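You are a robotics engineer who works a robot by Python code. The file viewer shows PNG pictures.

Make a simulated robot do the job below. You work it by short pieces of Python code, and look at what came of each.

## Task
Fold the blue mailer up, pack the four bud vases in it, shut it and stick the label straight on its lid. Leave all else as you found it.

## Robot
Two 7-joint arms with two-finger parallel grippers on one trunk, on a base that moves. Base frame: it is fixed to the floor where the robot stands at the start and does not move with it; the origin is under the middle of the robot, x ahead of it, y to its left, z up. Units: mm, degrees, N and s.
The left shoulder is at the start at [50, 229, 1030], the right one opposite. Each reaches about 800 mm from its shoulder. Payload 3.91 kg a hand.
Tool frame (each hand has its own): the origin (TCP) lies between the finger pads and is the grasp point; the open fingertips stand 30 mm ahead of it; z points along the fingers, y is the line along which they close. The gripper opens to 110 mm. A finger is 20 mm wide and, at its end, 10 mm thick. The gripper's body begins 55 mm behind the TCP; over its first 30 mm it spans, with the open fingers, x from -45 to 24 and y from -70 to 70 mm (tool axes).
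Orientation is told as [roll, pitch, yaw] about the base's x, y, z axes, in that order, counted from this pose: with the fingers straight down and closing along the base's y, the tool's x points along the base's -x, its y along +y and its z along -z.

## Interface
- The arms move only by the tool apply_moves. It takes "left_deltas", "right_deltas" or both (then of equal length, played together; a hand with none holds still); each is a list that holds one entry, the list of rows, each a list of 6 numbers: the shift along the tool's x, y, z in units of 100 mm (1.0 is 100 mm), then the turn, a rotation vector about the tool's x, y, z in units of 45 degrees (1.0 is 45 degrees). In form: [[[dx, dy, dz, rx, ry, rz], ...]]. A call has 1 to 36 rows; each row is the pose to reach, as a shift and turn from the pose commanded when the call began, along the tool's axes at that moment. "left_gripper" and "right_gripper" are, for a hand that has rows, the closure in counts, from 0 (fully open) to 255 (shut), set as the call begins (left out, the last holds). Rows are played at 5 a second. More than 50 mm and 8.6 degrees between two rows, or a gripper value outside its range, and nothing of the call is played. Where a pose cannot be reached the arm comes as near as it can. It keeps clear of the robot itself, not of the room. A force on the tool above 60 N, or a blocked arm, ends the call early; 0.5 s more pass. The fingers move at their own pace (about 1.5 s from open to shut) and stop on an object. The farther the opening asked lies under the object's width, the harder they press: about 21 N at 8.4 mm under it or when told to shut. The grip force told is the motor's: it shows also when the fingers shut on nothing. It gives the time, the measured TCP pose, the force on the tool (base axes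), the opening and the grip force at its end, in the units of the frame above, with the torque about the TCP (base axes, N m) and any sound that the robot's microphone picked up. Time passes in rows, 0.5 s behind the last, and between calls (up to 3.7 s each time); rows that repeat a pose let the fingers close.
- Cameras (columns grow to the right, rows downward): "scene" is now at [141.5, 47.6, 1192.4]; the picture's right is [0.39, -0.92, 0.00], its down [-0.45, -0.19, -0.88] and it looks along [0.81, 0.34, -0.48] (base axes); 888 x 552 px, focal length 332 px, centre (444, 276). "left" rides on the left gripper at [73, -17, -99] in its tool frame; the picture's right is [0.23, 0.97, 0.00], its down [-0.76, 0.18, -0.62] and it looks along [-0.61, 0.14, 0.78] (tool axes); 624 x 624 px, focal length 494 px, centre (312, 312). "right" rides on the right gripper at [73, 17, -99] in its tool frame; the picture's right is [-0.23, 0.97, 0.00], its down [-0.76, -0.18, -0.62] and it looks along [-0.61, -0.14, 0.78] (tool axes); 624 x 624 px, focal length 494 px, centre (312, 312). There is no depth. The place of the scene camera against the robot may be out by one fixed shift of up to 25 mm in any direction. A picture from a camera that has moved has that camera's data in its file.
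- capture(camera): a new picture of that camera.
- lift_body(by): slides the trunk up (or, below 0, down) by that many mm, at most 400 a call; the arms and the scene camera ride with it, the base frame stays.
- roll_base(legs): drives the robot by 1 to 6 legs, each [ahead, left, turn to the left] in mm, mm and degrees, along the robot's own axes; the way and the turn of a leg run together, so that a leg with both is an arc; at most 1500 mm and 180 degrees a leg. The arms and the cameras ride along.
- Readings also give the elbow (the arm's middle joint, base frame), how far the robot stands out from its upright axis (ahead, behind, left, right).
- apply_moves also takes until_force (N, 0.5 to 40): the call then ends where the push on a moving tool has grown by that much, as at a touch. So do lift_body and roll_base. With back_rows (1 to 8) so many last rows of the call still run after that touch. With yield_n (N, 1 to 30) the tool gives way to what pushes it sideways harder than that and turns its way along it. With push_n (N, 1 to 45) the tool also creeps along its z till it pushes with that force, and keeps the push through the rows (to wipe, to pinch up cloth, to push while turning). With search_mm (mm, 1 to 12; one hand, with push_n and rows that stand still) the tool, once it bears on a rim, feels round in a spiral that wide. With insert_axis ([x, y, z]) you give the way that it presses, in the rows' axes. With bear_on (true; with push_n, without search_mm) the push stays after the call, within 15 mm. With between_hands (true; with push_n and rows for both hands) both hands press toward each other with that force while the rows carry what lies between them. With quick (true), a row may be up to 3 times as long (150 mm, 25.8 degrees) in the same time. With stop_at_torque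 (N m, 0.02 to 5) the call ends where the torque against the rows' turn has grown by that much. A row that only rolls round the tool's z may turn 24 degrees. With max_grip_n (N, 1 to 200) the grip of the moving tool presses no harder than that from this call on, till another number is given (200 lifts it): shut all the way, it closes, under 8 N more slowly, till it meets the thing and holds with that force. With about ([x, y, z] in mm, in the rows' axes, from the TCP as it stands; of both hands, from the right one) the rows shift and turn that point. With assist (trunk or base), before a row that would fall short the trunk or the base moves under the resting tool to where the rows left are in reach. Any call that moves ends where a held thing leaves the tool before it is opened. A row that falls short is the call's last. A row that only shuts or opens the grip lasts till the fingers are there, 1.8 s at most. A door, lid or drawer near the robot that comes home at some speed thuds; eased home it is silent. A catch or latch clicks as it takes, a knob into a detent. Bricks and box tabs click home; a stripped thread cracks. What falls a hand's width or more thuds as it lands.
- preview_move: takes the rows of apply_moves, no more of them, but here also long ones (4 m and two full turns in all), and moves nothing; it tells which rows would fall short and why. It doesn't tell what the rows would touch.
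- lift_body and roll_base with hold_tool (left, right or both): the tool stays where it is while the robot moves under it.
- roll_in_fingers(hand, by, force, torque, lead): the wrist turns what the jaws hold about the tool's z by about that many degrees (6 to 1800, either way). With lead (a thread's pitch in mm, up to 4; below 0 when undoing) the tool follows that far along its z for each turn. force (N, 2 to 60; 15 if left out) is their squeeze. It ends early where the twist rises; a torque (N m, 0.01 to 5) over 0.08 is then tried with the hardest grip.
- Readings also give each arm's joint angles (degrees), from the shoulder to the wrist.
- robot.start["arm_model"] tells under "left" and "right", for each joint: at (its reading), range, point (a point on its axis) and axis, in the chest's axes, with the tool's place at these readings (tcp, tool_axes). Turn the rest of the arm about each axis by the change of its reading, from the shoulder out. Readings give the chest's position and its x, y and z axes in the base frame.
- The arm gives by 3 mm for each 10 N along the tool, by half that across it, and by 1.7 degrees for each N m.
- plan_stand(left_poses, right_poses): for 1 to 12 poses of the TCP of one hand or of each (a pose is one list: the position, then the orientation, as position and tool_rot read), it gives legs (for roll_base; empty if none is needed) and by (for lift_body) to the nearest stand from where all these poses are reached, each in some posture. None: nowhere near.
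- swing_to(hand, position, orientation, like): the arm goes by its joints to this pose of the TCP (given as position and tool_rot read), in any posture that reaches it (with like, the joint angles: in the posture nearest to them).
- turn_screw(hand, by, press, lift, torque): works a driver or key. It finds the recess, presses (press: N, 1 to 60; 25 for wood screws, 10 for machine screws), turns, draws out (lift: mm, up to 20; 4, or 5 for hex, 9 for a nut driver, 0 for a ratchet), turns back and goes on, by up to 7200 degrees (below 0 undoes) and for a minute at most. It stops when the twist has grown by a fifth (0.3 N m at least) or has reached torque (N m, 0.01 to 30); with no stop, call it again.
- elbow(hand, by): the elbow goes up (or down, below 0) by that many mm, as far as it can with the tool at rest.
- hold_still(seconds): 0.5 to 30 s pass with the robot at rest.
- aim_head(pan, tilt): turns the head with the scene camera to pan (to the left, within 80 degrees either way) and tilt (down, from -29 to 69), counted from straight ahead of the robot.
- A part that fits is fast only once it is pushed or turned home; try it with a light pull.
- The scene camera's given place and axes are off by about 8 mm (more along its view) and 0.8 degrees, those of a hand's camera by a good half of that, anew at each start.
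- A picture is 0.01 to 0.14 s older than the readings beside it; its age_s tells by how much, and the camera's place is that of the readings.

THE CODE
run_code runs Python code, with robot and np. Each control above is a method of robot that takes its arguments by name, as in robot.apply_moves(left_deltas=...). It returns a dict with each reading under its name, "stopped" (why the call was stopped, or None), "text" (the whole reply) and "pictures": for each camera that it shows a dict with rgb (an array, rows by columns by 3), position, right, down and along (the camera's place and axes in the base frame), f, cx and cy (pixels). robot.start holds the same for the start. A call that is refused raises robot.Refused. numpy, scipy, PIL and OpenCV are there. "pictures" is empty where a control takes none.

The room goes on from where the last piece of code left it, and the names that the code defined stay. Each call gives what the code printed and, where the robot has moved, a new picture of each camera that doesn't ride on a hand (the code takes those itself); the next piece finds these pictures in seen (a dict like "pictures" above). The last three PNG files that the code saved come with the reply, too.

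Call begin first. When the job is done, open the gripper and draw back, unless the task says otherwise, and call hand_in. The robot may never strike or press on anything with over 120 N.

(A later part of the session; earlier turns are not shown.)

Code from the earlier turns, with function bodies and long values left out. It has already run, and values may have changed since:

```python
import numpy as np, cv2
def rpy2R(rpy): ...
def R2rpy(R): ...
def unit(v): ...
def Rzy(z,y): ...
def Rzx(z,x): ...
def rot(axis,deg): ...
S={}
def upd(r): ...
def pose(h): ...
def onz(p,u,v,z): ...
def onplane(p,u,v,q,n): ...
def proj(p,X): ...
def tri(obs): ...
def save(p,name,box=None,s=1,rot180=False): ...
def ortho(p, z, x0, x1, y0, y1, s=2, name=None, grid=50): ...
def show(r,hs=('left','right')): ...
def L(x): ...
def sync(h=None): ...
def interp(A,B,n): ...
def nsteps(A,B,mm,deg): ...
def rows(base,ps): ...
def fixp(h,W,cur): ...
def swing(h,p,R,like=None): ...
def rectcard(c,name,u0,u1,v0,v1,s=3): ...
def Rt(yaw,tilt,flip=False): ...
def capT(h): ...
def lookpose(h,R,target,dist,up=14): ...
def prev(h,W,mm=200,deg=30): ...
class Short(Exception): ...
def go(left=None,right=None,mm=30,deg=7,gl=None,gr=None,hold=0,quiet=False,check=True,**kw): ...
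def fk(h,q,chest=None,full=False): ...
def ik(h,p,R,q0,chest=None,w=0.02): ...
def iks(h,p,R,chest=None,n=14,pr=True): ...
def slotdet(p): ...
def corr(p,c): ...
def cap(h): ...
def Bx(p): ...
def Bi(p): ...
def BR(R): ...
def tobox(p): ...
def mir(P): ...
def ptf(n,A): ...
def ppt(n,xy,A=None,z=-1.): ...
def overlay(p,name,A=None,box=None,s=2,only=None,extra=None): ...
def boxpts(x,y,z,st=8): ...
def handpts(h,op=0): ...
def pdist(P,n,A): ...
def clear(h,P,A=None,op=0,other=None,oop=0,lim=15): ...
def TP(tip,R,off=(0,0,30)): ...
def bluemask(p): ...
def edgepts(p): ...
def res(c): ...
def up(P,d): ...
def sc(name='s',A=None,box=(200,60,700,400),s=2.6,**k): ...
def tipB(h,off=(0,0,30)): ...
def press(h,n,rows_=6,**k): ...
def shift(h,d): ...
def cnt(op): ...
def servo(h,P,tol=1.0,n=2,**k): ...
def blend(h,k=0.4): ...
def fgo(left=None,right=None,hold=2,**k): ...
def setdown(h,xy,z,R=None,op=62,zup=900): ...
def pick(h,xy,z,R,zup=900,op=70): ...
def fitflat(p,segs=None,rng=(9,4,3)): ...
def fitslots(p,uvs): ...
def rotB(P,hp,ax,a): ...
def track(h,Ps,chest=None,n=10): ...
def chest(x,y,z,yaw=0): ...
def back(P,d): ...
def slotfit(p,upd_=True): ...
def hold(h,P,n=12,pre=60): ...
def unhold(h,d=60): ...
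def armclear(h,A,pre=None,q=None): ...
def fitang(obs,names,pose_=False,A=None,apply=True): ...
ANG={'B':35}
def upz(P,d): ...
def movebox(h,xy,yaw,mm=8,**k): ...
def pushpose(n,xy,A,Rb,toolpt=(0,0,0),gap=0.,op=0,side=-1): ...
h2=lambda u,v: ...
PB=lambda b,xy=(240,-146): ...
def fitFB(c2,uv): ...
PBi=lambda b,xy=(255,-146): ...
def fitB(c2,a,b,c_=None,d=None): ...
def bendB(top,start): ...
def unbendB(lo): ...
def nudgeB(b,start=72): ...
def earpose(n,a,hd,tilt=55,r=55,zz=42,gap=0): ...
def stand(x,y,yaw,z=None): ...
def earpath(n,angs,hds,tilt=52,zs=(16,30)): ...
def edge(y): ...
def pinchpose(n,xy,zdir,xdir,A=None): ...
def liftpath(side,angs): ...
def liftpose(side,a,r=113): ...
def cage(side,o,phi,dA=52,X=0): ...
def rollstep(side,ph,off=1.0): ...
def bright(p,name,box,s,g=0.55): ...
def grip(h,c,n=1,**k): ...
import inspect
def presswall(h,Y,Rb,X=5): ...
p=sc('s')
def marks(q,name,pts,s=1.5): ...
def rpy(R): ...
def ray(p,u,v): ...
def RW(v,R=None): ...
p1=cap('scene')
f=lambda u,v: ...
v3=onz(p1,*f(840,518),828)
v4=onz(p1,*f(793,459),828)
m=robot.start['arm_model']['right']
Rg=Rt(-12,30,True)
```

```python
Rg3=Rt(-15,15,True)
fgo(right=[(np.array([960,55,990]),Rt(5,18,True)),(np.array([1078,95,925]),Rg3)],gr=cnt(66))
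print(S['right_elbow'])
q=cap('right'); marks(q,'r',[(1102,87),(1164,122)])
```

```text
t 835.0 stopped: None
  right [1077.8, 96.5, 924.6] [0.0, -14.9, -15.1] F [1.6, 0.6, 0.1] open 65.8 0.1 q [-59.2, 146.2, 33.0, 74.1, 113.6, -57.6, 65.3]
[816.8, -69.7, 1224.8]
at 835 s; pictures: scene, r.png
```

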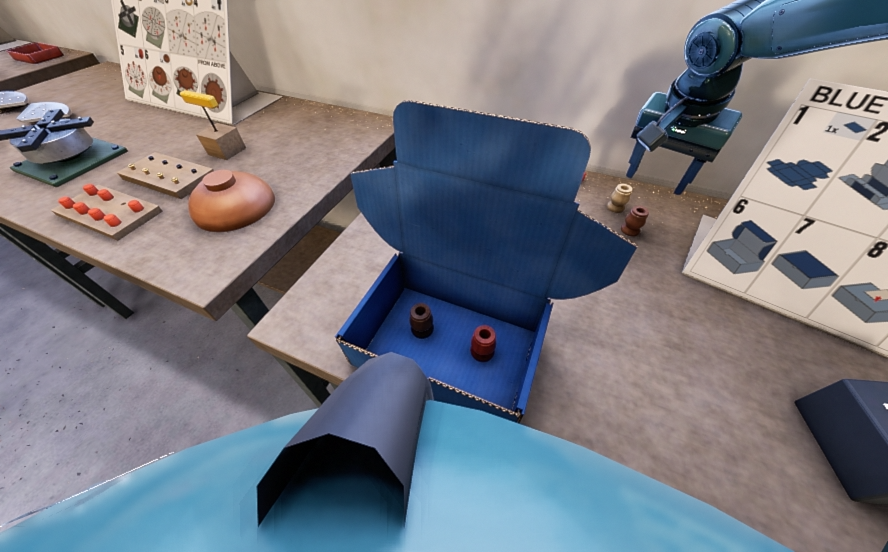

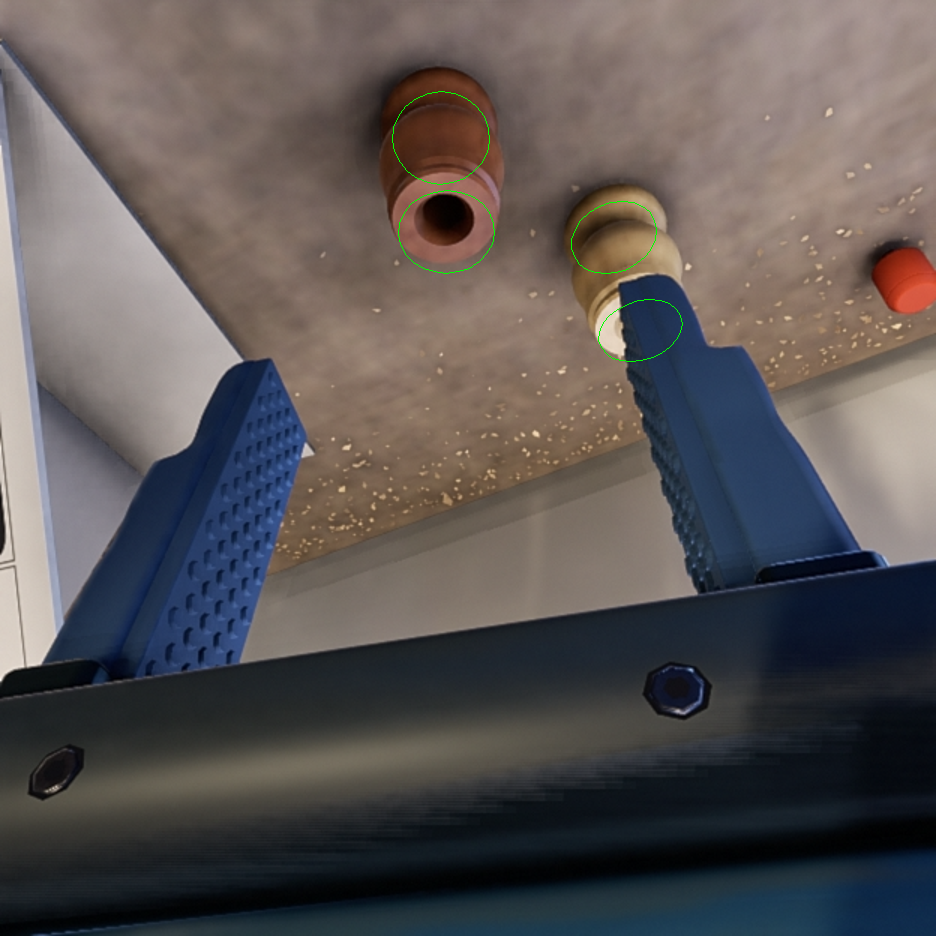

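```python
v3=onz(q,444/1.5,217/1.5,828); print(v3)
belly=np.array([v3[0],v3[1],807]); Pg=(belly-Rg3[:,2]*15,Rg3)
try:
    fgo(right=[back(Pg,45)],mm=15,quiet=True)
except Short as e:
    print(e)
q=cap('right'); marks(q,'r',[v3[:2],(1161,123)]); print(S['right_joint angles'],S['right_elbow'])
```

```text
[1097.    88.9  828. ]
[-66.4, 146.8, 32.2, 72.1, 111.5, -51.3, 66.7] [830.4, -56.6, 1195.3]
at 837 s; pictures: scene, r.png
```

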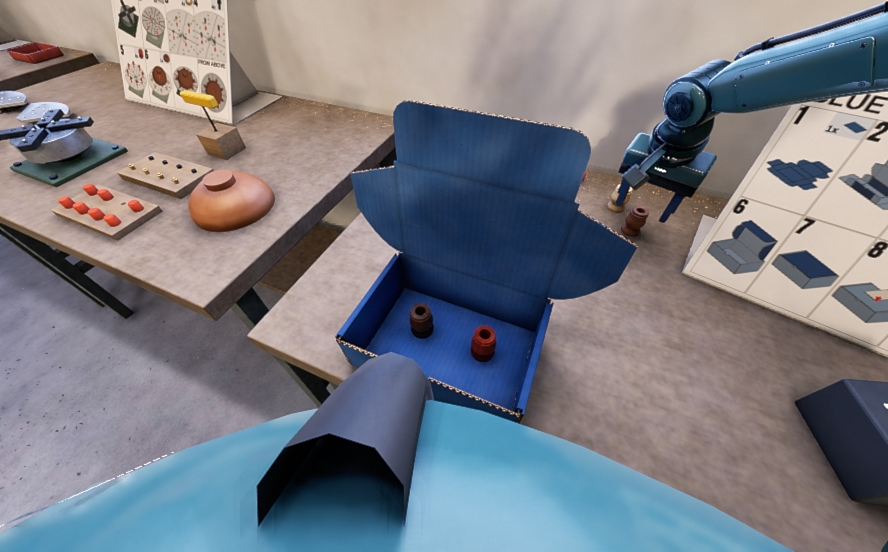

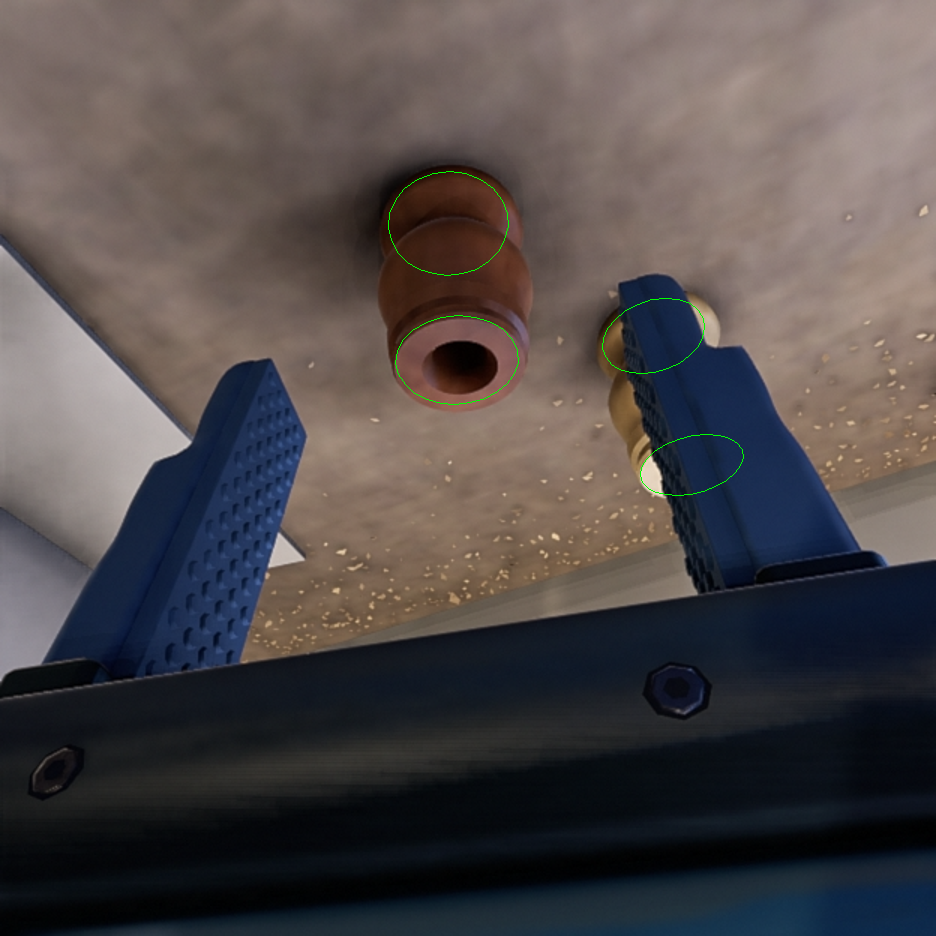

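```python
v3b=onz(q,461/1.5,366/1.5,828); print(v3b)
fgo(right=[back(Pg,85)],mm=15,quiet=True)
r=upd(robot.elbow(hand='right',by=-130)); show(r,['right']); print(S['right_elbow'])
```

```text
[1098.3   89.2  828. ]
t 838.4 stopped: None
  right [1072.6, 95.6, 903.2] [0.0, -14.9, -15.1] F [0.0, -0.4, -0.3] open 65.8 0.1 q [-65.4, 141.0, 43.2, 75.9, 102.7, -61.0, 69.8]
[822.1, -87.8, 1194.0]
at 838 s; pictures: scene
```

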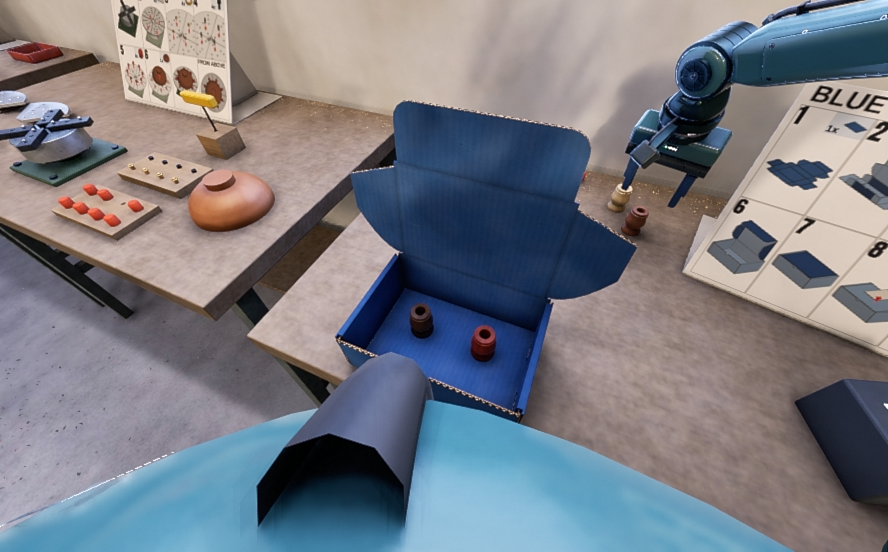

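```python
fgo(right=[(np.array([1040,90,970]),Rg3),(np.array([900,0,1010]),Rt(5,18,True)),(np.array([800,-200,1040]),Rt(0,15,True))],quiet=True)
print(S['right_joint angles'])
iks('right',np.array([800,-200,1040]),Rt(0,15,True),n=10)
```

```text
[-57.3, 60.9, 97.5, 127.5, 90.9, -115.6, 30.6]
   right [123.  -5.  83. 128.  72.  80.  80.] margin 16 elbow [ 768.   95. 1278.]
   right [  78.  129.  -58.  128.  -77.   89. -152.] margin 16 elbow [ 485. -322. 1152.]
   right [ 121.   -5.   81.  128. -106.  -82. -100.] margin 16 elbow [ 774.   96. 1268.]
   right [ -61.   60.  100.  128.   92. -114.   31.] margin 1 elbow [ 546. -323. 1042.]
   right [ -61.   60.  100.  128.  -88.  114. -149.] margin 1 elbow [ 546. -323. 1042.]
at 843 s; pictures: scene
```

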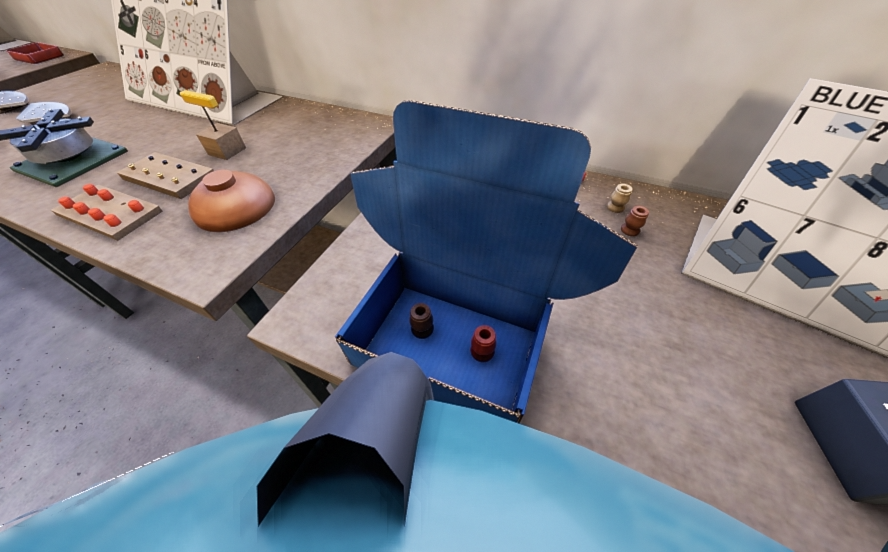

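```python
r=swing('right',np.array([810,-170,1030.]),Rt(0,15,True),like=[70,115,-58,126,100,-88,30]); print(S['right_joint angles'],S['right_elbow'])
fgo(right=[(np.array([900,0,1000]),Rt(5,18,True)),(np.array([1040,90,965]),Rg3)])
print(S['right_elbow'])
belly=np.array([v3b[0],v3b[1],807]); Pg=(belly-Rg3[:,2]*15,Rg3)
print(prev('right',[back(Pg,80),Pg]))
```

```text
t 847.5 stopped: None
  right [810.1, -170.2, 1029.8] [-0.2, -15.1, 0.1] F [0.6, -0.3, 0.4] open 65.8 0.1 q [76.3, 123.9, -57.6, 130.6, 100.8, -88.3, 34.9]
[76.3, 123.9, -57.6, 130.6, 100.8, -88.3, 34.9] [509.1, -325.7, 1150.3]
t 850.8 stopped: None
  right [1040.2, 90.7, 964.1] [0.0, -14.9, -14.9] F [0.6, -0.2, 0.2] open 65.8 0.1 q [74.5, 48.2, -59.2, 85.7, 63.1, -102.9, 68.7]
[824.0, -125.7, 1061.7]
every row is in reach
{'stopped': None, 'text': 'every row is in reach', 'every row is in reach': '', 'pictures': {}}
at 851 s; pictures: scene
```

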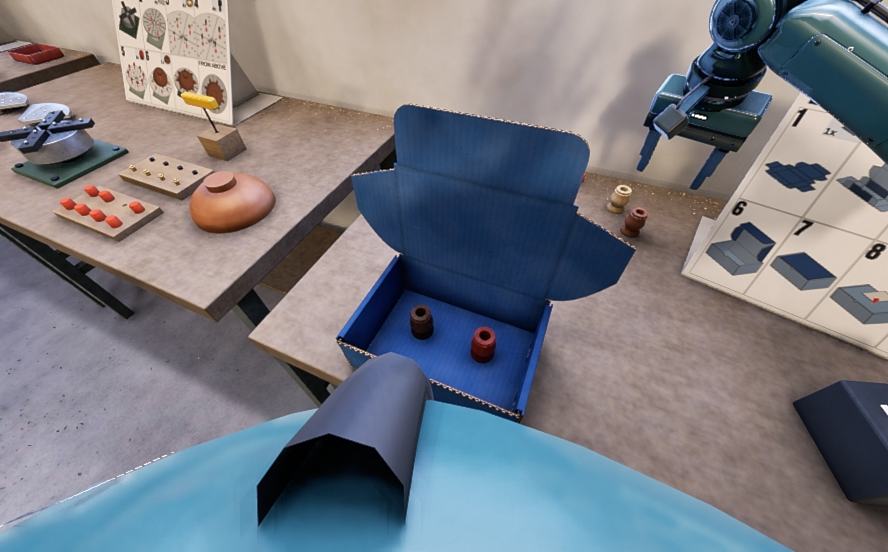

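```python
fgo(right=[back(Pg,80),back(Pg,45)],mm=20,quiet=True)
q=cap('right'); marks(q,'r0',[v3b[:2]]); print(S['right_elbow'])
fgo(right=[Pg],mm=10)
print(S['right_elbow'])
grip('right',255,max_grip_n=10); grip('right',255,n=2)
fgo(right=[up(Pg,100)],mm=15)
q=cap('right'); marks(q,'r',[(1161,123)])
```

```text
[821.1, -106.6, 1026.9]
t 854.1 stopped: None
  right [1093.9, 89.8, 820.9] [0.0, -15.0, -14.9] F [-0.7, 0.5, -0.2] open 65.8 0.1 q [64.8, 41.0, -63.8, 65.5, 56.3, -82.7, 60.7]
[820.1, -94.0, 1012.8]
t 856.4 stopped: None
  right [1094.0, 89.7, 820.9] [0.0, -15.0, -14.9] F [-0.3, 0.3, 0.2] open 33.9 9.9 q [64.8, 41.1, -63.8, 65.6, 56.3, -82.7, 60.7]
t 856.9 stopped: None
  right [1094.0, 89.7, 820.9] [0.0, -15.0, -14.9] F [0.1, -0.1, 0.0] open 33.9 10.4 q [64.8, 41.1, -63.8, 65.6, 56.3, -82.6, 60.7]
t 858.8 stopped: None
  right [1094.3, 89.3, 923.0] [0.0, -14.9, -14.9] F [0.1, -0.2, -0.5] open 33.9 10.2 q [74.5, 42.7, -62.1, 69.1, 59.8, -94.3, 59.8]
at 859 s; pictures: scene, r0.png, r.png
```

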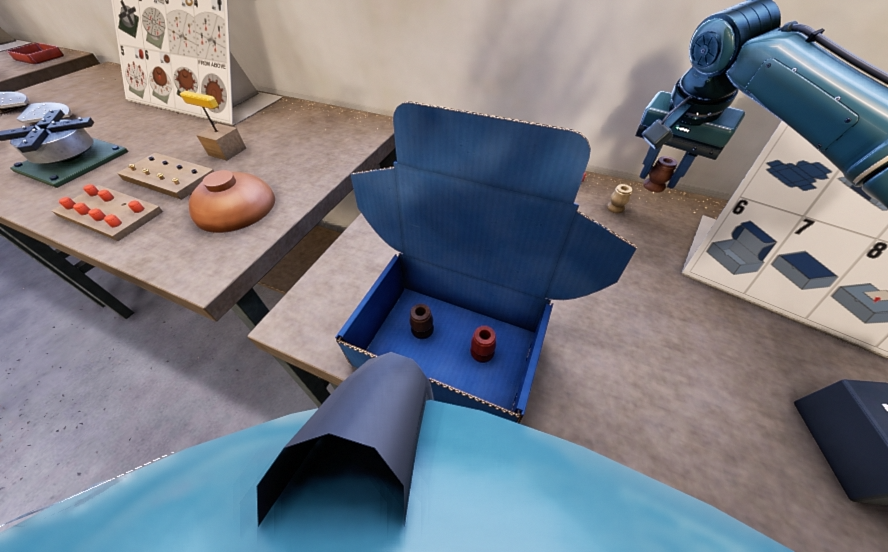

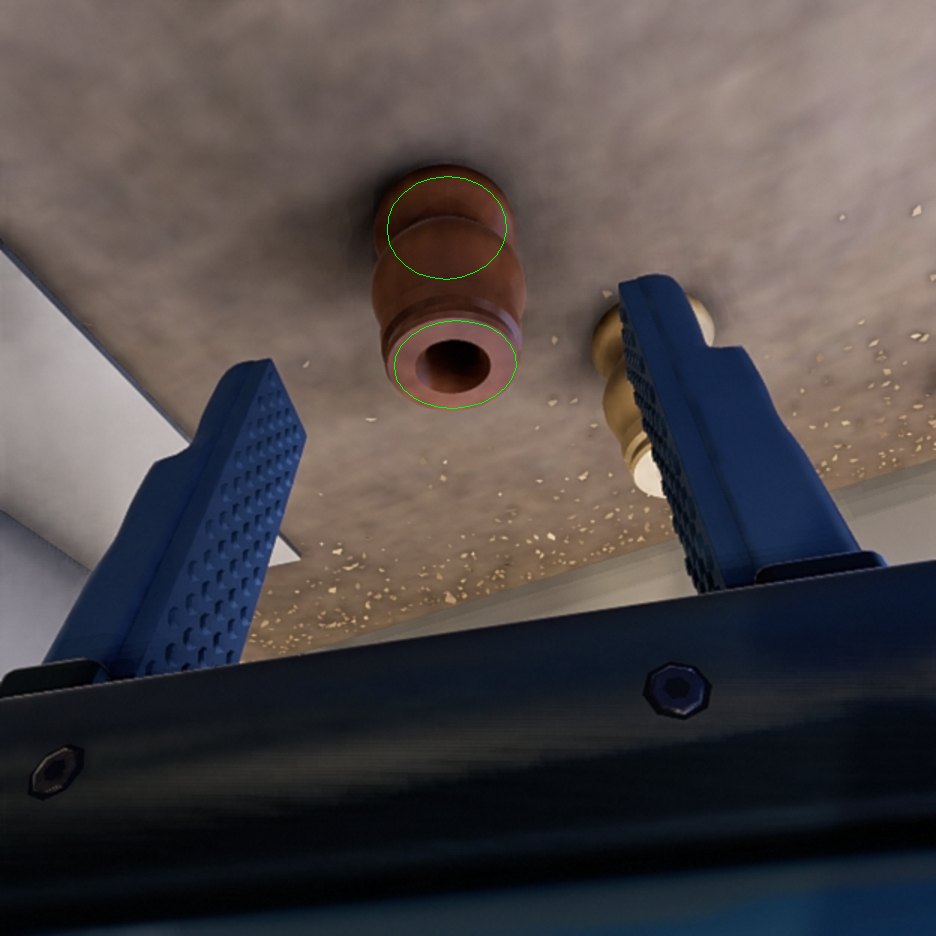

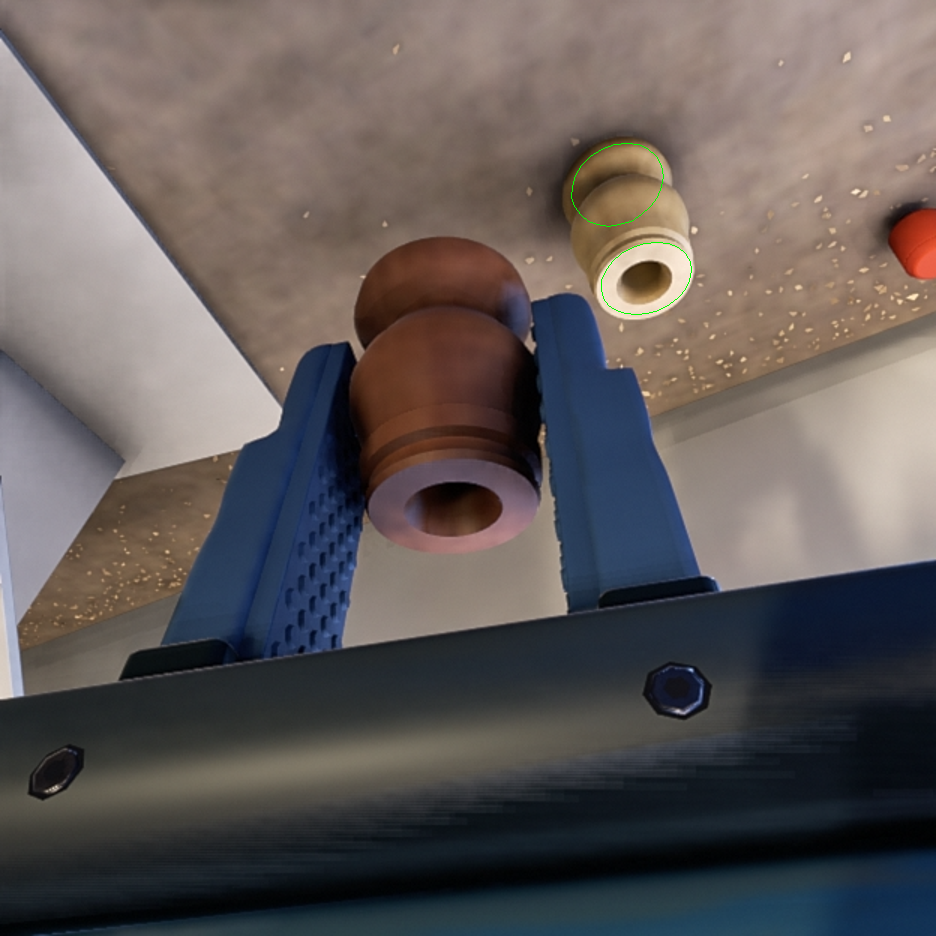

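```python
v4=onz(q,644/1.5,281/1.5,828); print(v4)
fgo(right=[(np.array([1040,85,960]),Rg3),(np.array([900,-20,960]),Rt(0,15,True))],quiet=True)
stand(215,235,8)
Rp3=BR(Rt(0,15,True))
def placeP(X,Y,R): return (Bx([X,Y,0])*[1,1,0]+[0,0,809.5]-R[:,2]*15,R)
P=placeP(-28,48,Rp3); print(clear('right',P,op=56), clear('right',up(P,105),op=35))
fgo(right=[(np.array([670,60,940]),Rp3),up(P,110)])
q=cap('right'); overlay(q,'r',s=1.5)
```

```text
[1160.9  122.4  828. ]
stand [216.2, 238.1, 7.8] [214.7, 234.8, 1104.7] [ 411.8  641.5 1020.1] [644.  -91.6 960.1]
{'BODY:eFL': 13.8, 'BODY:oL': 10.9, 'BODY:sL': 10.9, 'BODY:iL': 11.0, 'zf': 10.9, 'zb': 89.0} {'zf': 115.9, 'zb': 194.0}
t 868.1 stopped: None
  right [684.6, 353.3, 934.9] [0.1, -15.1, 1.2] F [0.5, -0.2, -0.2] open 33.9 10.0 q [79.9, 2.9, -76.0, 84.4, 63.1, -100.6, 82.6]
at 868 s; pictures: scene, r.png
```

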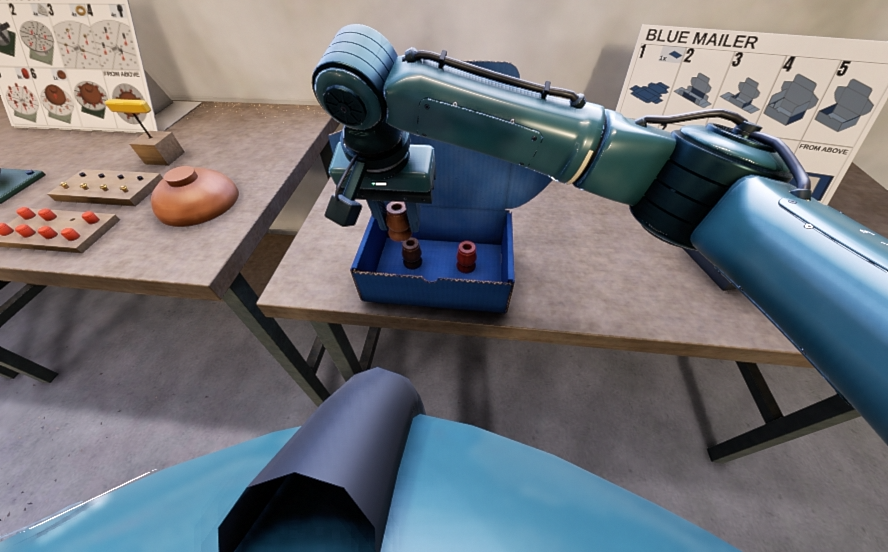

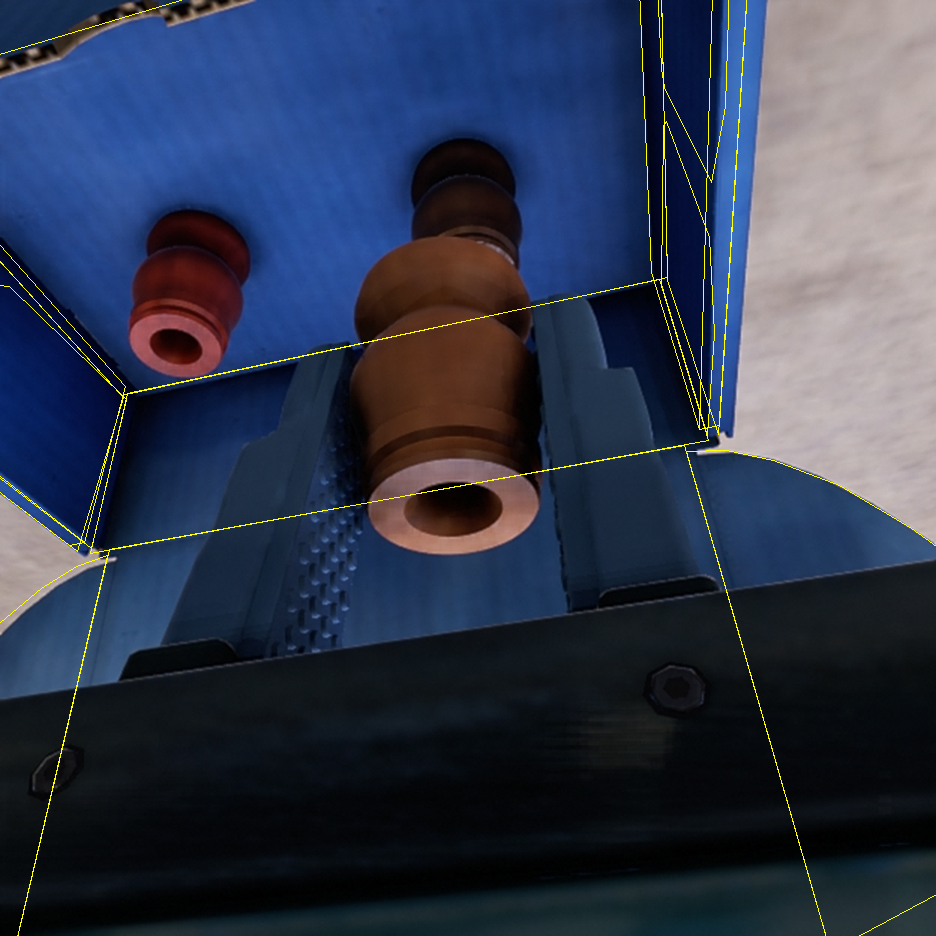

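```python
print(Bi(onz(q,176/1.5,346/1.5,831)))
P=placeP(-29,48,Rp3)
setdown('right',P[0][:2],825,Rp3,op=54,zup=940)
q=cap('right'); overlay(q,'r',s=1.5)
fgo(right=[(np.array([670,60,945]),Rp3)],quiet=True)
fgo(right=[RW([390,-350,1010],Rt(0,20,True))],gr=cnt(66))
```

```text
[ 16.9 -47.   49.5]
  >> ["stopped in row 8 (right hand): the force on the tool changed by as much as was asked; the commanded pose now lies on the row's line, as far along as the tool got"]
t 871.8 stopped: stopped in row 8 (right hand): the force on the tool changed by as much as was asked; the commanded pose now lies on the row's line, as far along as the tool got
  right [684.0, 353.1, 824.6] [0.2, -15.2, 1.8] F [0.4, 0.6, 0.1] open 33.9 10.2 q [70.8, 3.9, -83.8, 82.1, 55.3, -89.9, 82.6]
t 872.6 stopped: None
  right [684.0, 353.1, 824.6] [0.2, -15.2, 1.8] F [-0.5, -0.3, 0.0] open 53.7 0.0 q [70.8, 3.9, -83.8, 82.1, 55.3, -89.9, 82.6]
t 878.8 stopped: None
  right [648.4, -55.9, 1010.7] [0.0, -20.0, 7.8] F [0.2, 0.0, -0.1] open 65.6 0.0 q [76.8, 83.0, -58.6, 126.7, 85.9, -91.0, 42.5]
at 879 s; pictures: scene, r.png
```

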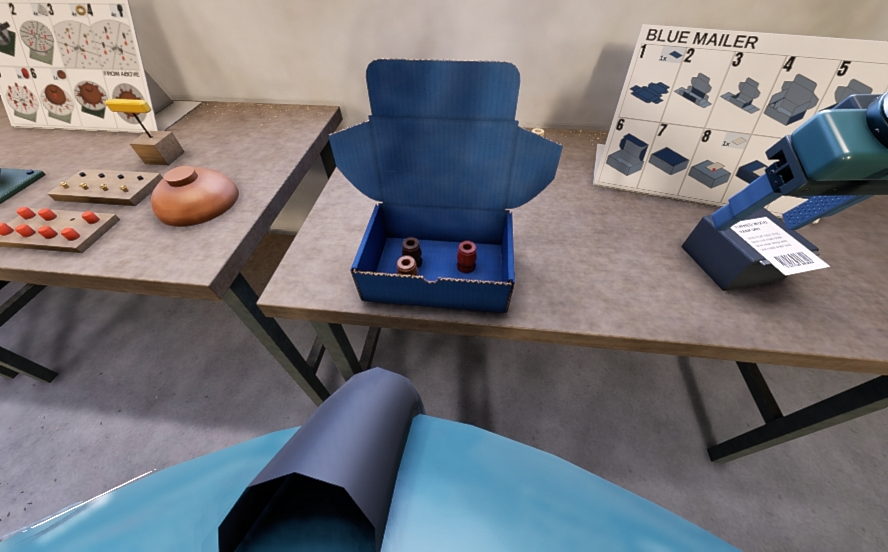

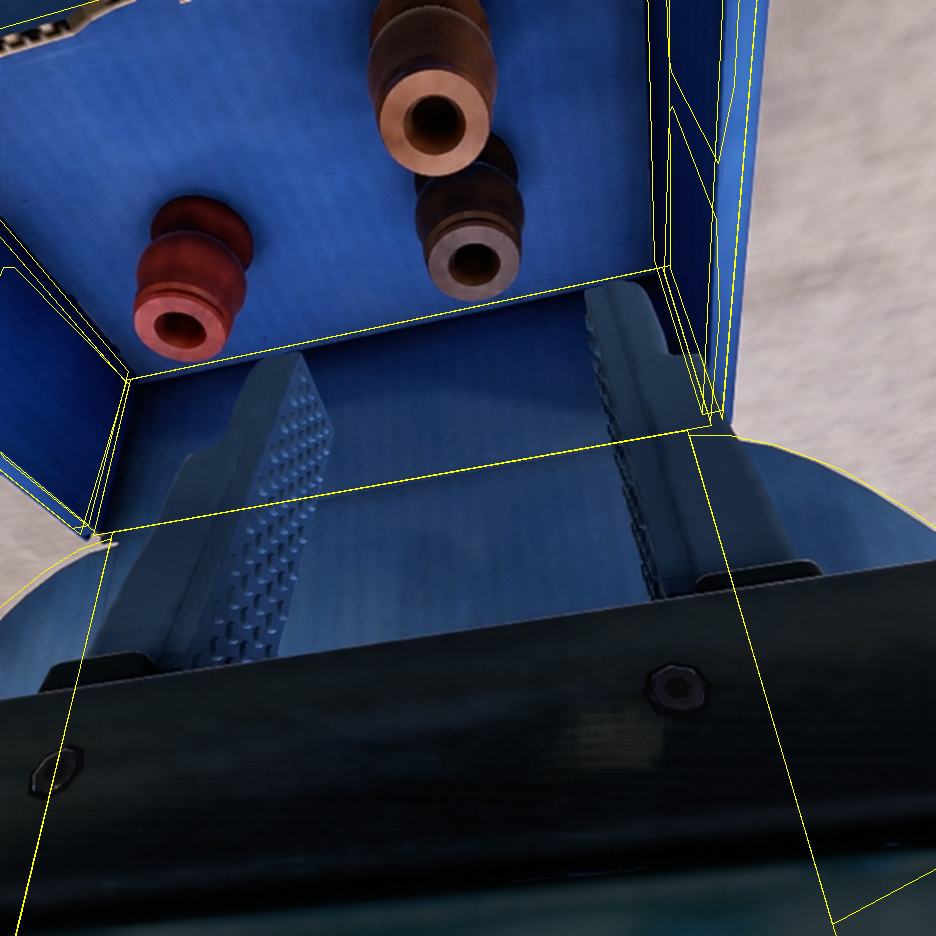

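```python
fgo(right=[RW([370,-350,1010],Rt(0,20,True))],quiet=True)
stand(398,172,25)
Rg4=Rt(-3,23,True)
belly=np.array([v4[0],v4[1],807]); Pg=(belly-Rg4[:,2]*15,Rg4)
iks('right',Pg[0],Rg4,n=4)
fgo(right=[(np.array([960,60,990]),Rt(5,20,True)),back(Pg,125)])
print(S['right_elbow']); print(prev('right',[back(Pg,45),Pg,up(Pg,60)]))
q=cap('right'); marks(q,'r',[v4[:2]])
```

```text
stand [400.5, 170.6, 25.0] [395.9, 169.5, 1107.9] [ 463.3  614.3 1019.9] [ 879.2   12.1 1010.5]
   right [ 61.  27. -41.  48.  34. -77.  37.] margin 38 elbow [822. -26. 982.]
   right [ 83. -13. 101.  49.  90.  53. 171.] margin 1 elbow [ 791.  159. 1067.]
t 884.9 stopped: None
  right [1105.6, 124.6, 936.5] [-0.2, -22.8, -3.0] F [0.2, 0.2, 0.2] open 65.6 0.1 q [78.3, 42.4, -69.2, 72.6, 58.9, -86.4, 54.6]
[836.7, -92.3, 1068.2]
every row is in reach
{'stopped': None, 'text': 'every row is in reach', 'every row is in reach': '', 'pictures': {}}
at 885 s; pictures: scene, r.png
```

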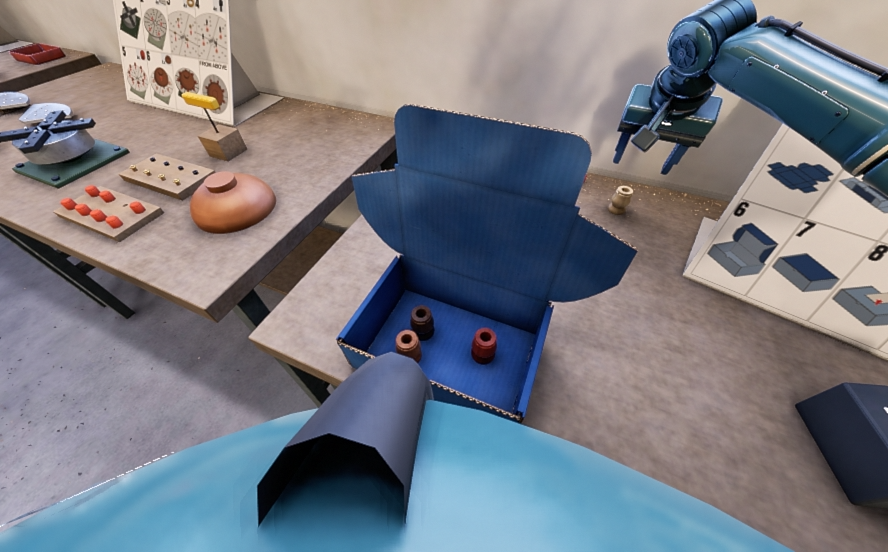

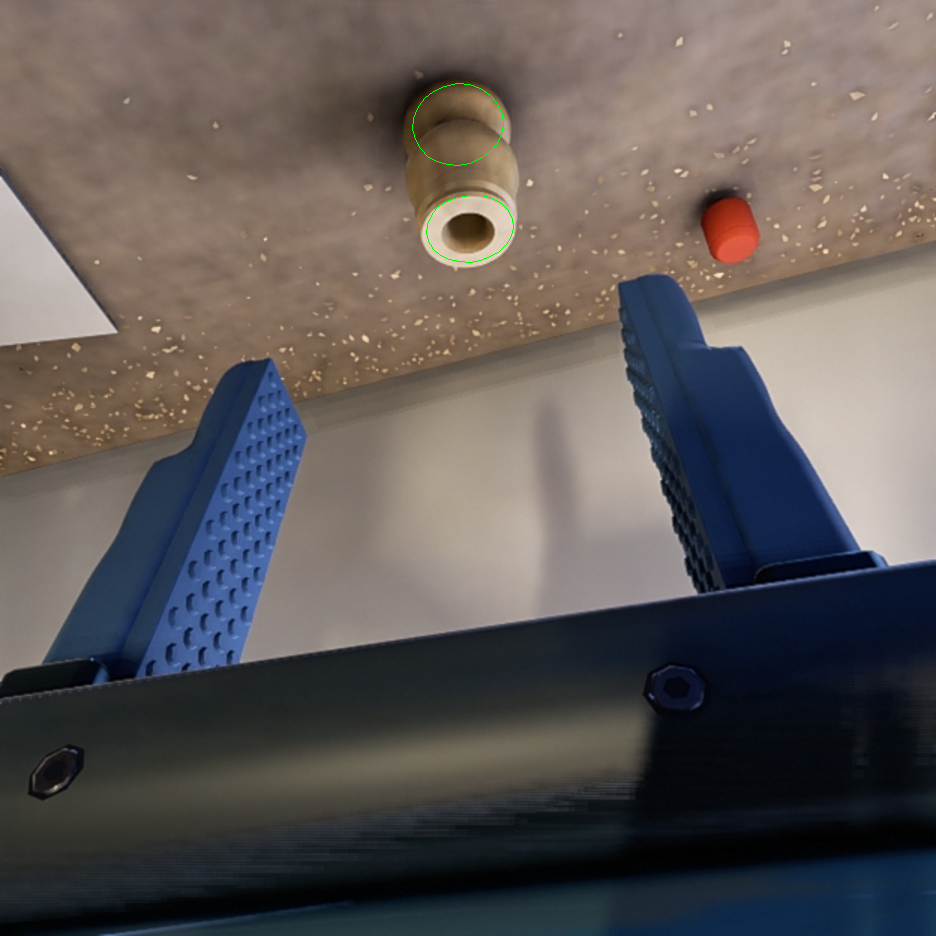

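```python
v4=onz(q,468/1.5,232/1.5,828); print(v4)
belly=np.array([v4[0],v4[1],807]); Pg=(belly-Rg4[:,2]*15,Rg4)
fgo(right=[back(Pg,45)],mm=20,quiet=True)
fgo(right=[Pg],mm=10)
grip('right',255,max_grip_n=10); grip('right',255,n=2)
fgo(right=[up(Pg,40),(Pg[0]+[-40,0,120],Rg4)],mm=15)
fgo(right=[(np.array([1040,85,960]),Rg4),(np.array([900,-20,960]),Rt(0,23,True))],quiet=True)
stand(215,235,8)
Rp4=BR(Rt(0,23,True))
P=placeP(-25,-42,Rp4); print(clear('right',P,op=54), clear('right',up(P,105),op=35))
fgo(right=[(np.array([680,60,945]),Rp4),up(P,115)])
q=cap('right'); overlay(q,'r',s=1.5)
```

```text
[1161.3  121.7  828. ]
t 887.9 stopped: None
  right [1155.5, 122.6, 820.5] [-0.1, -22.9, -2.9] F [-0.5, 0.3, 0.0] open 65.6 0.0 q [70.4, 32.3, -69.6, 48.0, 55.3, -69.2, 44.9]
t 890.1 stopped: None
  right [1156.4, 122.4, 820.2] [-0.1, -22.9, -2.9] F [-0.2, 0.2, -0.8] open 33.8 10.2 q [70.4, 32.4, -69.6, 48.0, 55.3, -69.2, 44.8]
t 890.6 stopped: None
  right [1156.4, 122.4, 820.2] [-0.1, -22.9, -2.9] F [-0.1, 1.2, 0.2] open 33.8 10.2 q [70.4, 32.4, -69.6, 48.0, 55.3, -69.2, 44.8]
t 892.9 stopped: None
  right [1115.5, 122.3, 942.2] [-0.2, -22.9, -2.9] F [0.3, 0.0, 0.1] open 33.8 9.7 q [79.0, 41.6, -68.1, 69.7, 58.7, -86.7, 52.2]
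stand [208.7, 234.9, 7.9] [211.3, 233.4, 1109.3] [ 405.3  641.1 1020.9] [636.7 -94.3 958.7]
{'BODY:F': 8.1, 'BODY:eFR': 7.9, 'BODY:oR': 7.6, 'BODY:sR': 4.6, 'BODY:iR': 4.6, 'zf': 10.3, 'zb': 79.0} {'zf': 115.3, 'zb': 184.0}
t 901.6 stopped: None
  right [688.7, 261.5, 937.7] [0.3, -22.9, 1.3] F [0.1, 0.9, 0.1] open 33.8 9.8 q [75.0, 19.6, -72.5, 104.5, 55.6, -102.9, 82.2]
at 902 s; pictures: scene, r.png
```

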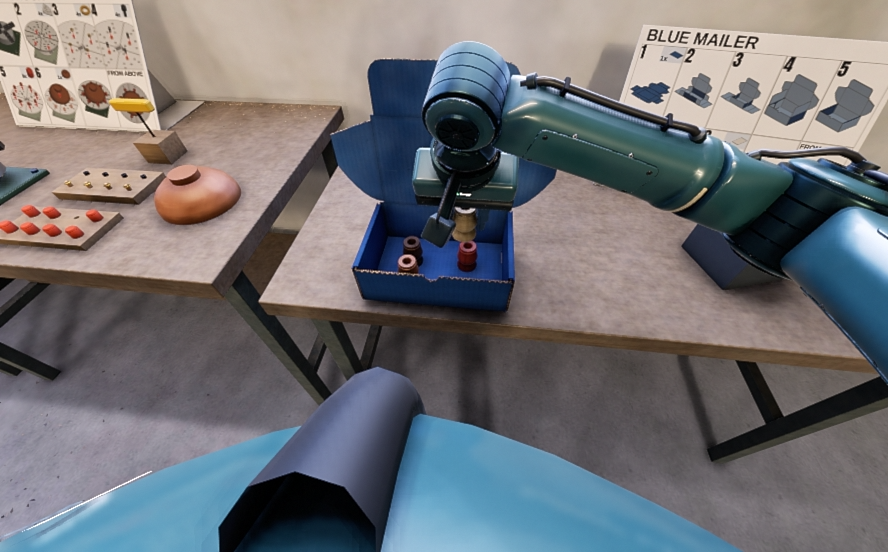

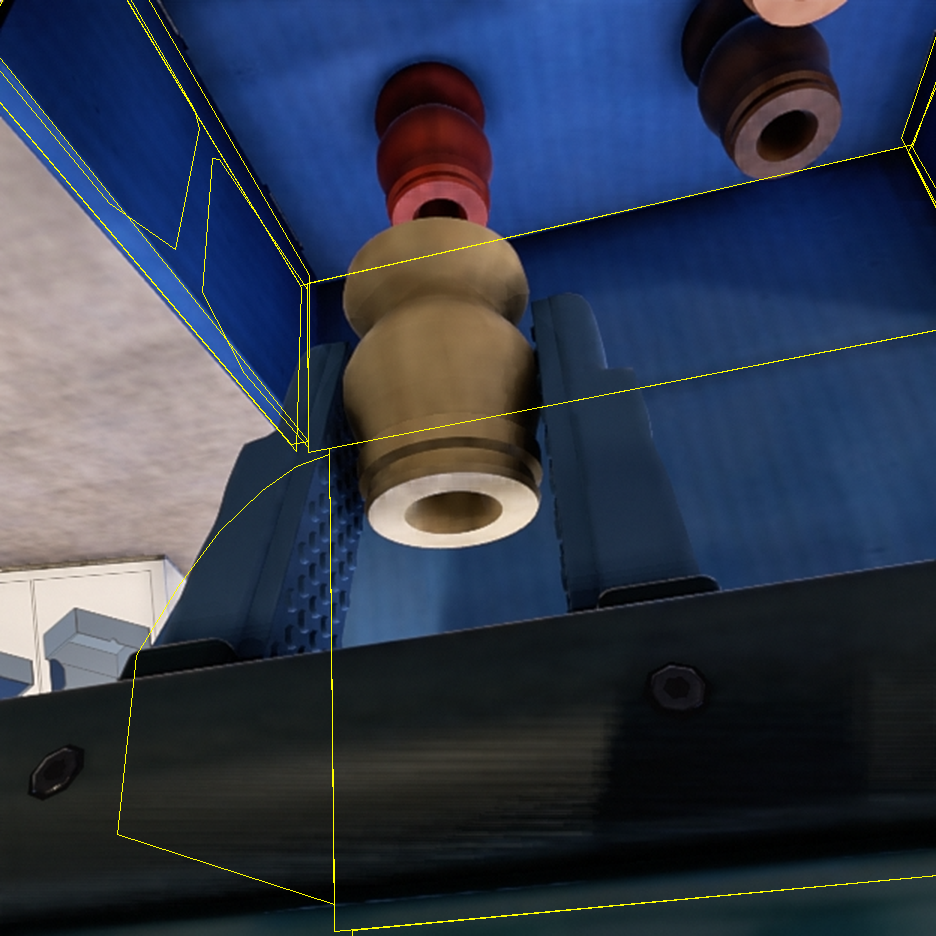

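```python
P=placeP(-24,-24,Rp4); print(clear('right',P,op=50))
setdown('right',P[0][:2],824,Rp4,op=50,zup=945)
fgo(right=[(np.array([660,80,960]),Rt(0,15,True))],quiet=True)
p=sc('s',box=(280,40,640,330),s=3.2)
```

```text
{'BODY:F': 8.8, 'zf': 10.3, 'zb': 79.0}
  >> ["stopped in row 8 (right hand): the force on the tool changed by as much as was asked; the commanded pose now lies on the row's line, as far along as the tool got"]
t 905.6 stopped: stopped in row 8 (right hand): the force on the tool changed by as much as was asked; the commanded pose now lies on the row's line, as far along as the tool got
  right [690.8, 281.1, 824.5] [0.0, -22.8, 1.5] F [0.5, -0.7, 0.3] open 33.8 9.8 q [65.6, 17.0, -81.4, 97.5, 44.3, -91.6, 83.4]
t 906.1 stopped: None
  right [690.8, 281.1, 824.5] [0.0, -22.8, 1.5] F [0.2, 0.1, -0.5] open 49.5 0.1 q [65.6, 17.0, -81.4, 97.5, 44.3, -91.6, 83.4]
at 910 s; pictures: scene, s.png
```

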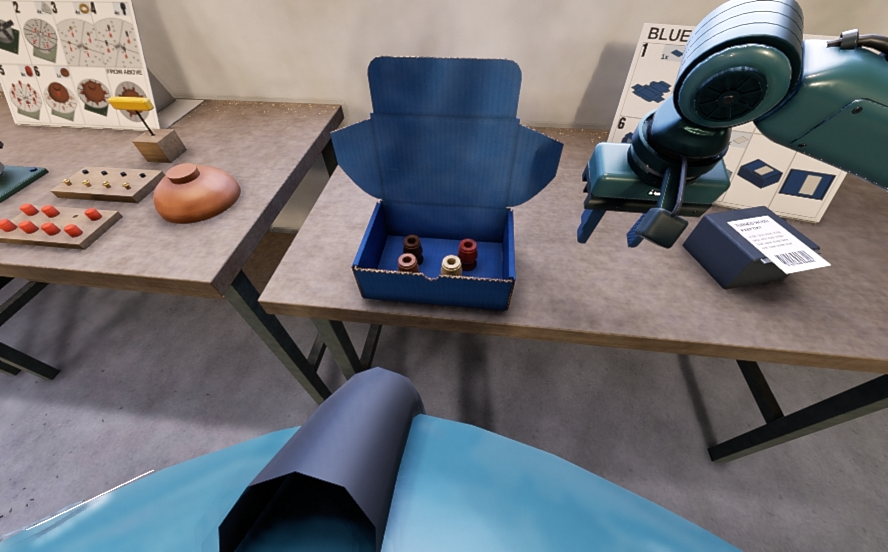

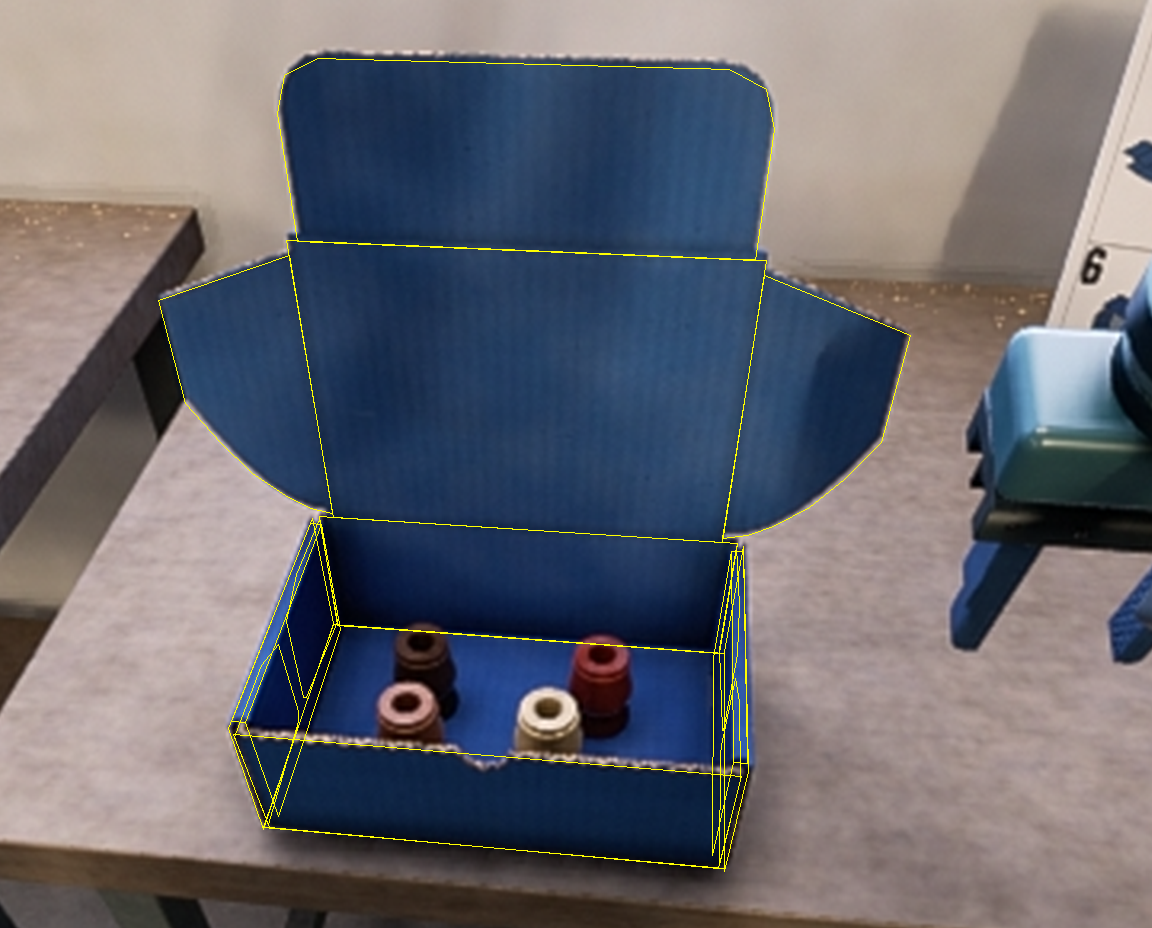

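```python
def flapP(side,th,t=40,cam=1,xy=(250,142),A0=None):
    sy=1 if side=='L' else -1; A=dict(ANG if A0 is None else A0); A['f'+side]=th; tt=np.radians(t)
    return pinchpose('f'+side,(xy[0],sy*xy[1]),[-np.sin(tt),-sy*np.cos(tt),0],cam*np.array([np.cos(tt),-sy*np.sin(tt),0]),A),A
HL=TP([-15,114.5,50],Rt(0,25,True)); print('holder',clear('left',HL,op=9))
print(S['robot x, y, heading'],S['chest position'])
for t in (25,40,50):
  for cam in (1,-1):
    Ps=[flapP('R',th,t,cam)[0] for th in range(0,121,15)]
    print(t,cam,[ {k:v for k,v in clear('right',*flapP('R',th,t,cam),op=4,other=HL,oop=9,lim=25).items() if k not in('f:fR','zf','zb')} for th in (0,60,120)])
    track('right',Ps,n=6)
```

```text
holder {'f:eFL': 1.2, 'f:oL': -0.5, 'f:sL': -0.5, 'f:iL': 1.0, 'zf': 45.8, 'zb': 110.0}
[208.7, 234.8, 7.9] [211.5, 233.0, 1105.9]
25 1 [{'hands': 204.0}, {'hands': 146.0}, {'hands': 2.0}]
   right [ 70.  44. -66.  68. -45.  69. -73.] -> [ 111.    3. -122.   97. -122.   97.  130.] minmargin 3 maxerr 0.0 elbow z 963
   right [ 57.  37. -39.  68. 114. -79. 114.] -> [ 21. -22. -14. 119. -39. -83. 171.] minmargin 1 maxerr 134.1 elbow z 826
25 -1 [{'hands': 204.0}, {'hands': 146.0}, {'hands': 2.0}]
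   right [ 74.  45. -73.  68. -40.  67. 105.] -> [ 106.    6. -117.   97.   53. -102.  127.] minmargin 13 maxerr 0.0 elbow z 996
   right [ 56.  36. -36.  68. 112. -81. -65.] -> [ 106.    6. -117.   97.   53. -102.  127.] minmargin 13 maxerr 0.0 elbow z 947
   right [109.  -8. 141.  68.  99. 101.  49.] -> [121. -22. 146.  68.  61.  46. 171.] minmargin 1 maxerr 239.3 elbow z 1192
   right [ 109.   37. -141.   68. -162.  -61. -106.] -> [ 112.    2. -125.   97. -120.   95.  -49.] minmargin 2 maxerr 0.0 elbow z 1033
40 1 [{'hands': 202.0}, {'hands': 143.0}, {'hands': 25.0}]
   right [ 77.  42. -68.  69. -59.  74. -62.] -> [ 111.   10. -116.   94. -112.   91.  120.] minmargin 24 maxerr 0.0 elbow z 1058
   right [ 71.  40. -58.  69. 113. -78. 121.] -> [ 40. -18. -27.  94. 136. 110.  42.] minmargin 1 maxerr 169.0 elbow z 894
40 -1 [{'hands': 202.0}, {'hands': 143.0}, {'hands': 8.0}]
   right [ 86.  44. -85.  69. -48.  68. 114.] -> [ 108.   11. -112.   94.   64.  -94.  119.] minmargin 1 maxerr 107.3 elbow z 1090
   right [ 69.  39. -54.  69. 110. -80. -59.] -> [ 108.   11. -112.   94.   64.  -94.  119.] minmargin 21 maxerr 0.0 elbow z 1014
   right [112. -15. 134.  69.  94.  97.  54.] -> [123. -22. 146.  69.  61.  55. 171.] minmargin 1 maxerr 204.8 elbow z 1215
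50 1 [{'hands': 200.0}, {'hands': 141.0}, {'hands': 51.0}]
   right [ 90.  41. -87.  69. 124. -72. 121.] -> [ 116.   36. -146.  115.  163.   40.  171.] minmargin 1 maxerr 215.1 elbow z 1071
   right [ 83.  40. -74.  69. -65.  77. -56.] -> [ 111.   13. -112.   91. -105.   88.  113.] minmargin 27 maxerr 0.0 elbow z 1084
   right [ 64.  29. -35.  69.  87. -96. 127.] -> [ 116.   36. -146.  115.  163.   40.  171.] minmargin 1 maxerr 215.1 elbow z 1047
   right [ 117.  -16.  138.   69.   83.   89. -122.] -> [ 97. -22. 146.   3.  12.  97.  60.] minmargin 1 maxerr 144.0 elbow z 1123
50 -1 [{'hands': 200.0}, {'hands': 141.0}, {'BODY:T': 11.3, 'hands': 19.0}]
   right [ 91.  41. -89.  69. -55.  72. 120.] -> [ 108.   14. -109.   91.   72.  -91.  112.] minmargin 1 maxerr 143.5 elbow z 1111
   right [ 78.  38. -65.  69. 109. -81. -55.] -> [ 108.   14. -109.   91.   72.  -91.  112.] minmargin 24 maxerr 0.0 elbow z 1055
   right [116. -17. 138.  69.  83.  89.  57.] -> [124. -22. 146.  70.  62.  60. 171.] minmargin 1 maxerr 182.2 elbow z 1227
at 910 s; pictures: none, as the robot has not moved
```

```python
sync()
fgo(left=[(np.array([560,520,980]),HL[1]),back(HL,95)],gl=cnt(36),quiet=True)
ql=cap('left'); overlay(ql,'l',s=1.5)
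P0,A0=flapP('R',0,50,1)
Ps=(np.array([720,-50,1050.]),P0[1])
swing('right',Ps[0],Ps[1],like=[80,60,-74,100,-65,77,-56])
fgo(right=[back(P0,70)],gr=cnt(30))
q=cap('right'); overlay(q,'r',s=1.5)
```

```text
t 920.0 stopped: None
  right [720.7, -50.5, 1049.3] [-3.0, 40.0, -90.7] F [-0.8, 0.9, 0.4] open 49.5 0.0 q [84.5, 70.6, -67.4, 83.7, -55.7, 93.2, -63.2]
t 921.8 stopped: None
  right [813.2, 99.8, 1030.0] [-3.1, 39.9, -90.3] F [-0.1, -0.3, -0.1] open 30.6 0.0 q [86.2, 42.5, -69.9, 65.4, -64.3, 86.2, -58.0]
at 922 s; pictures: scene, l.png, r.png
```

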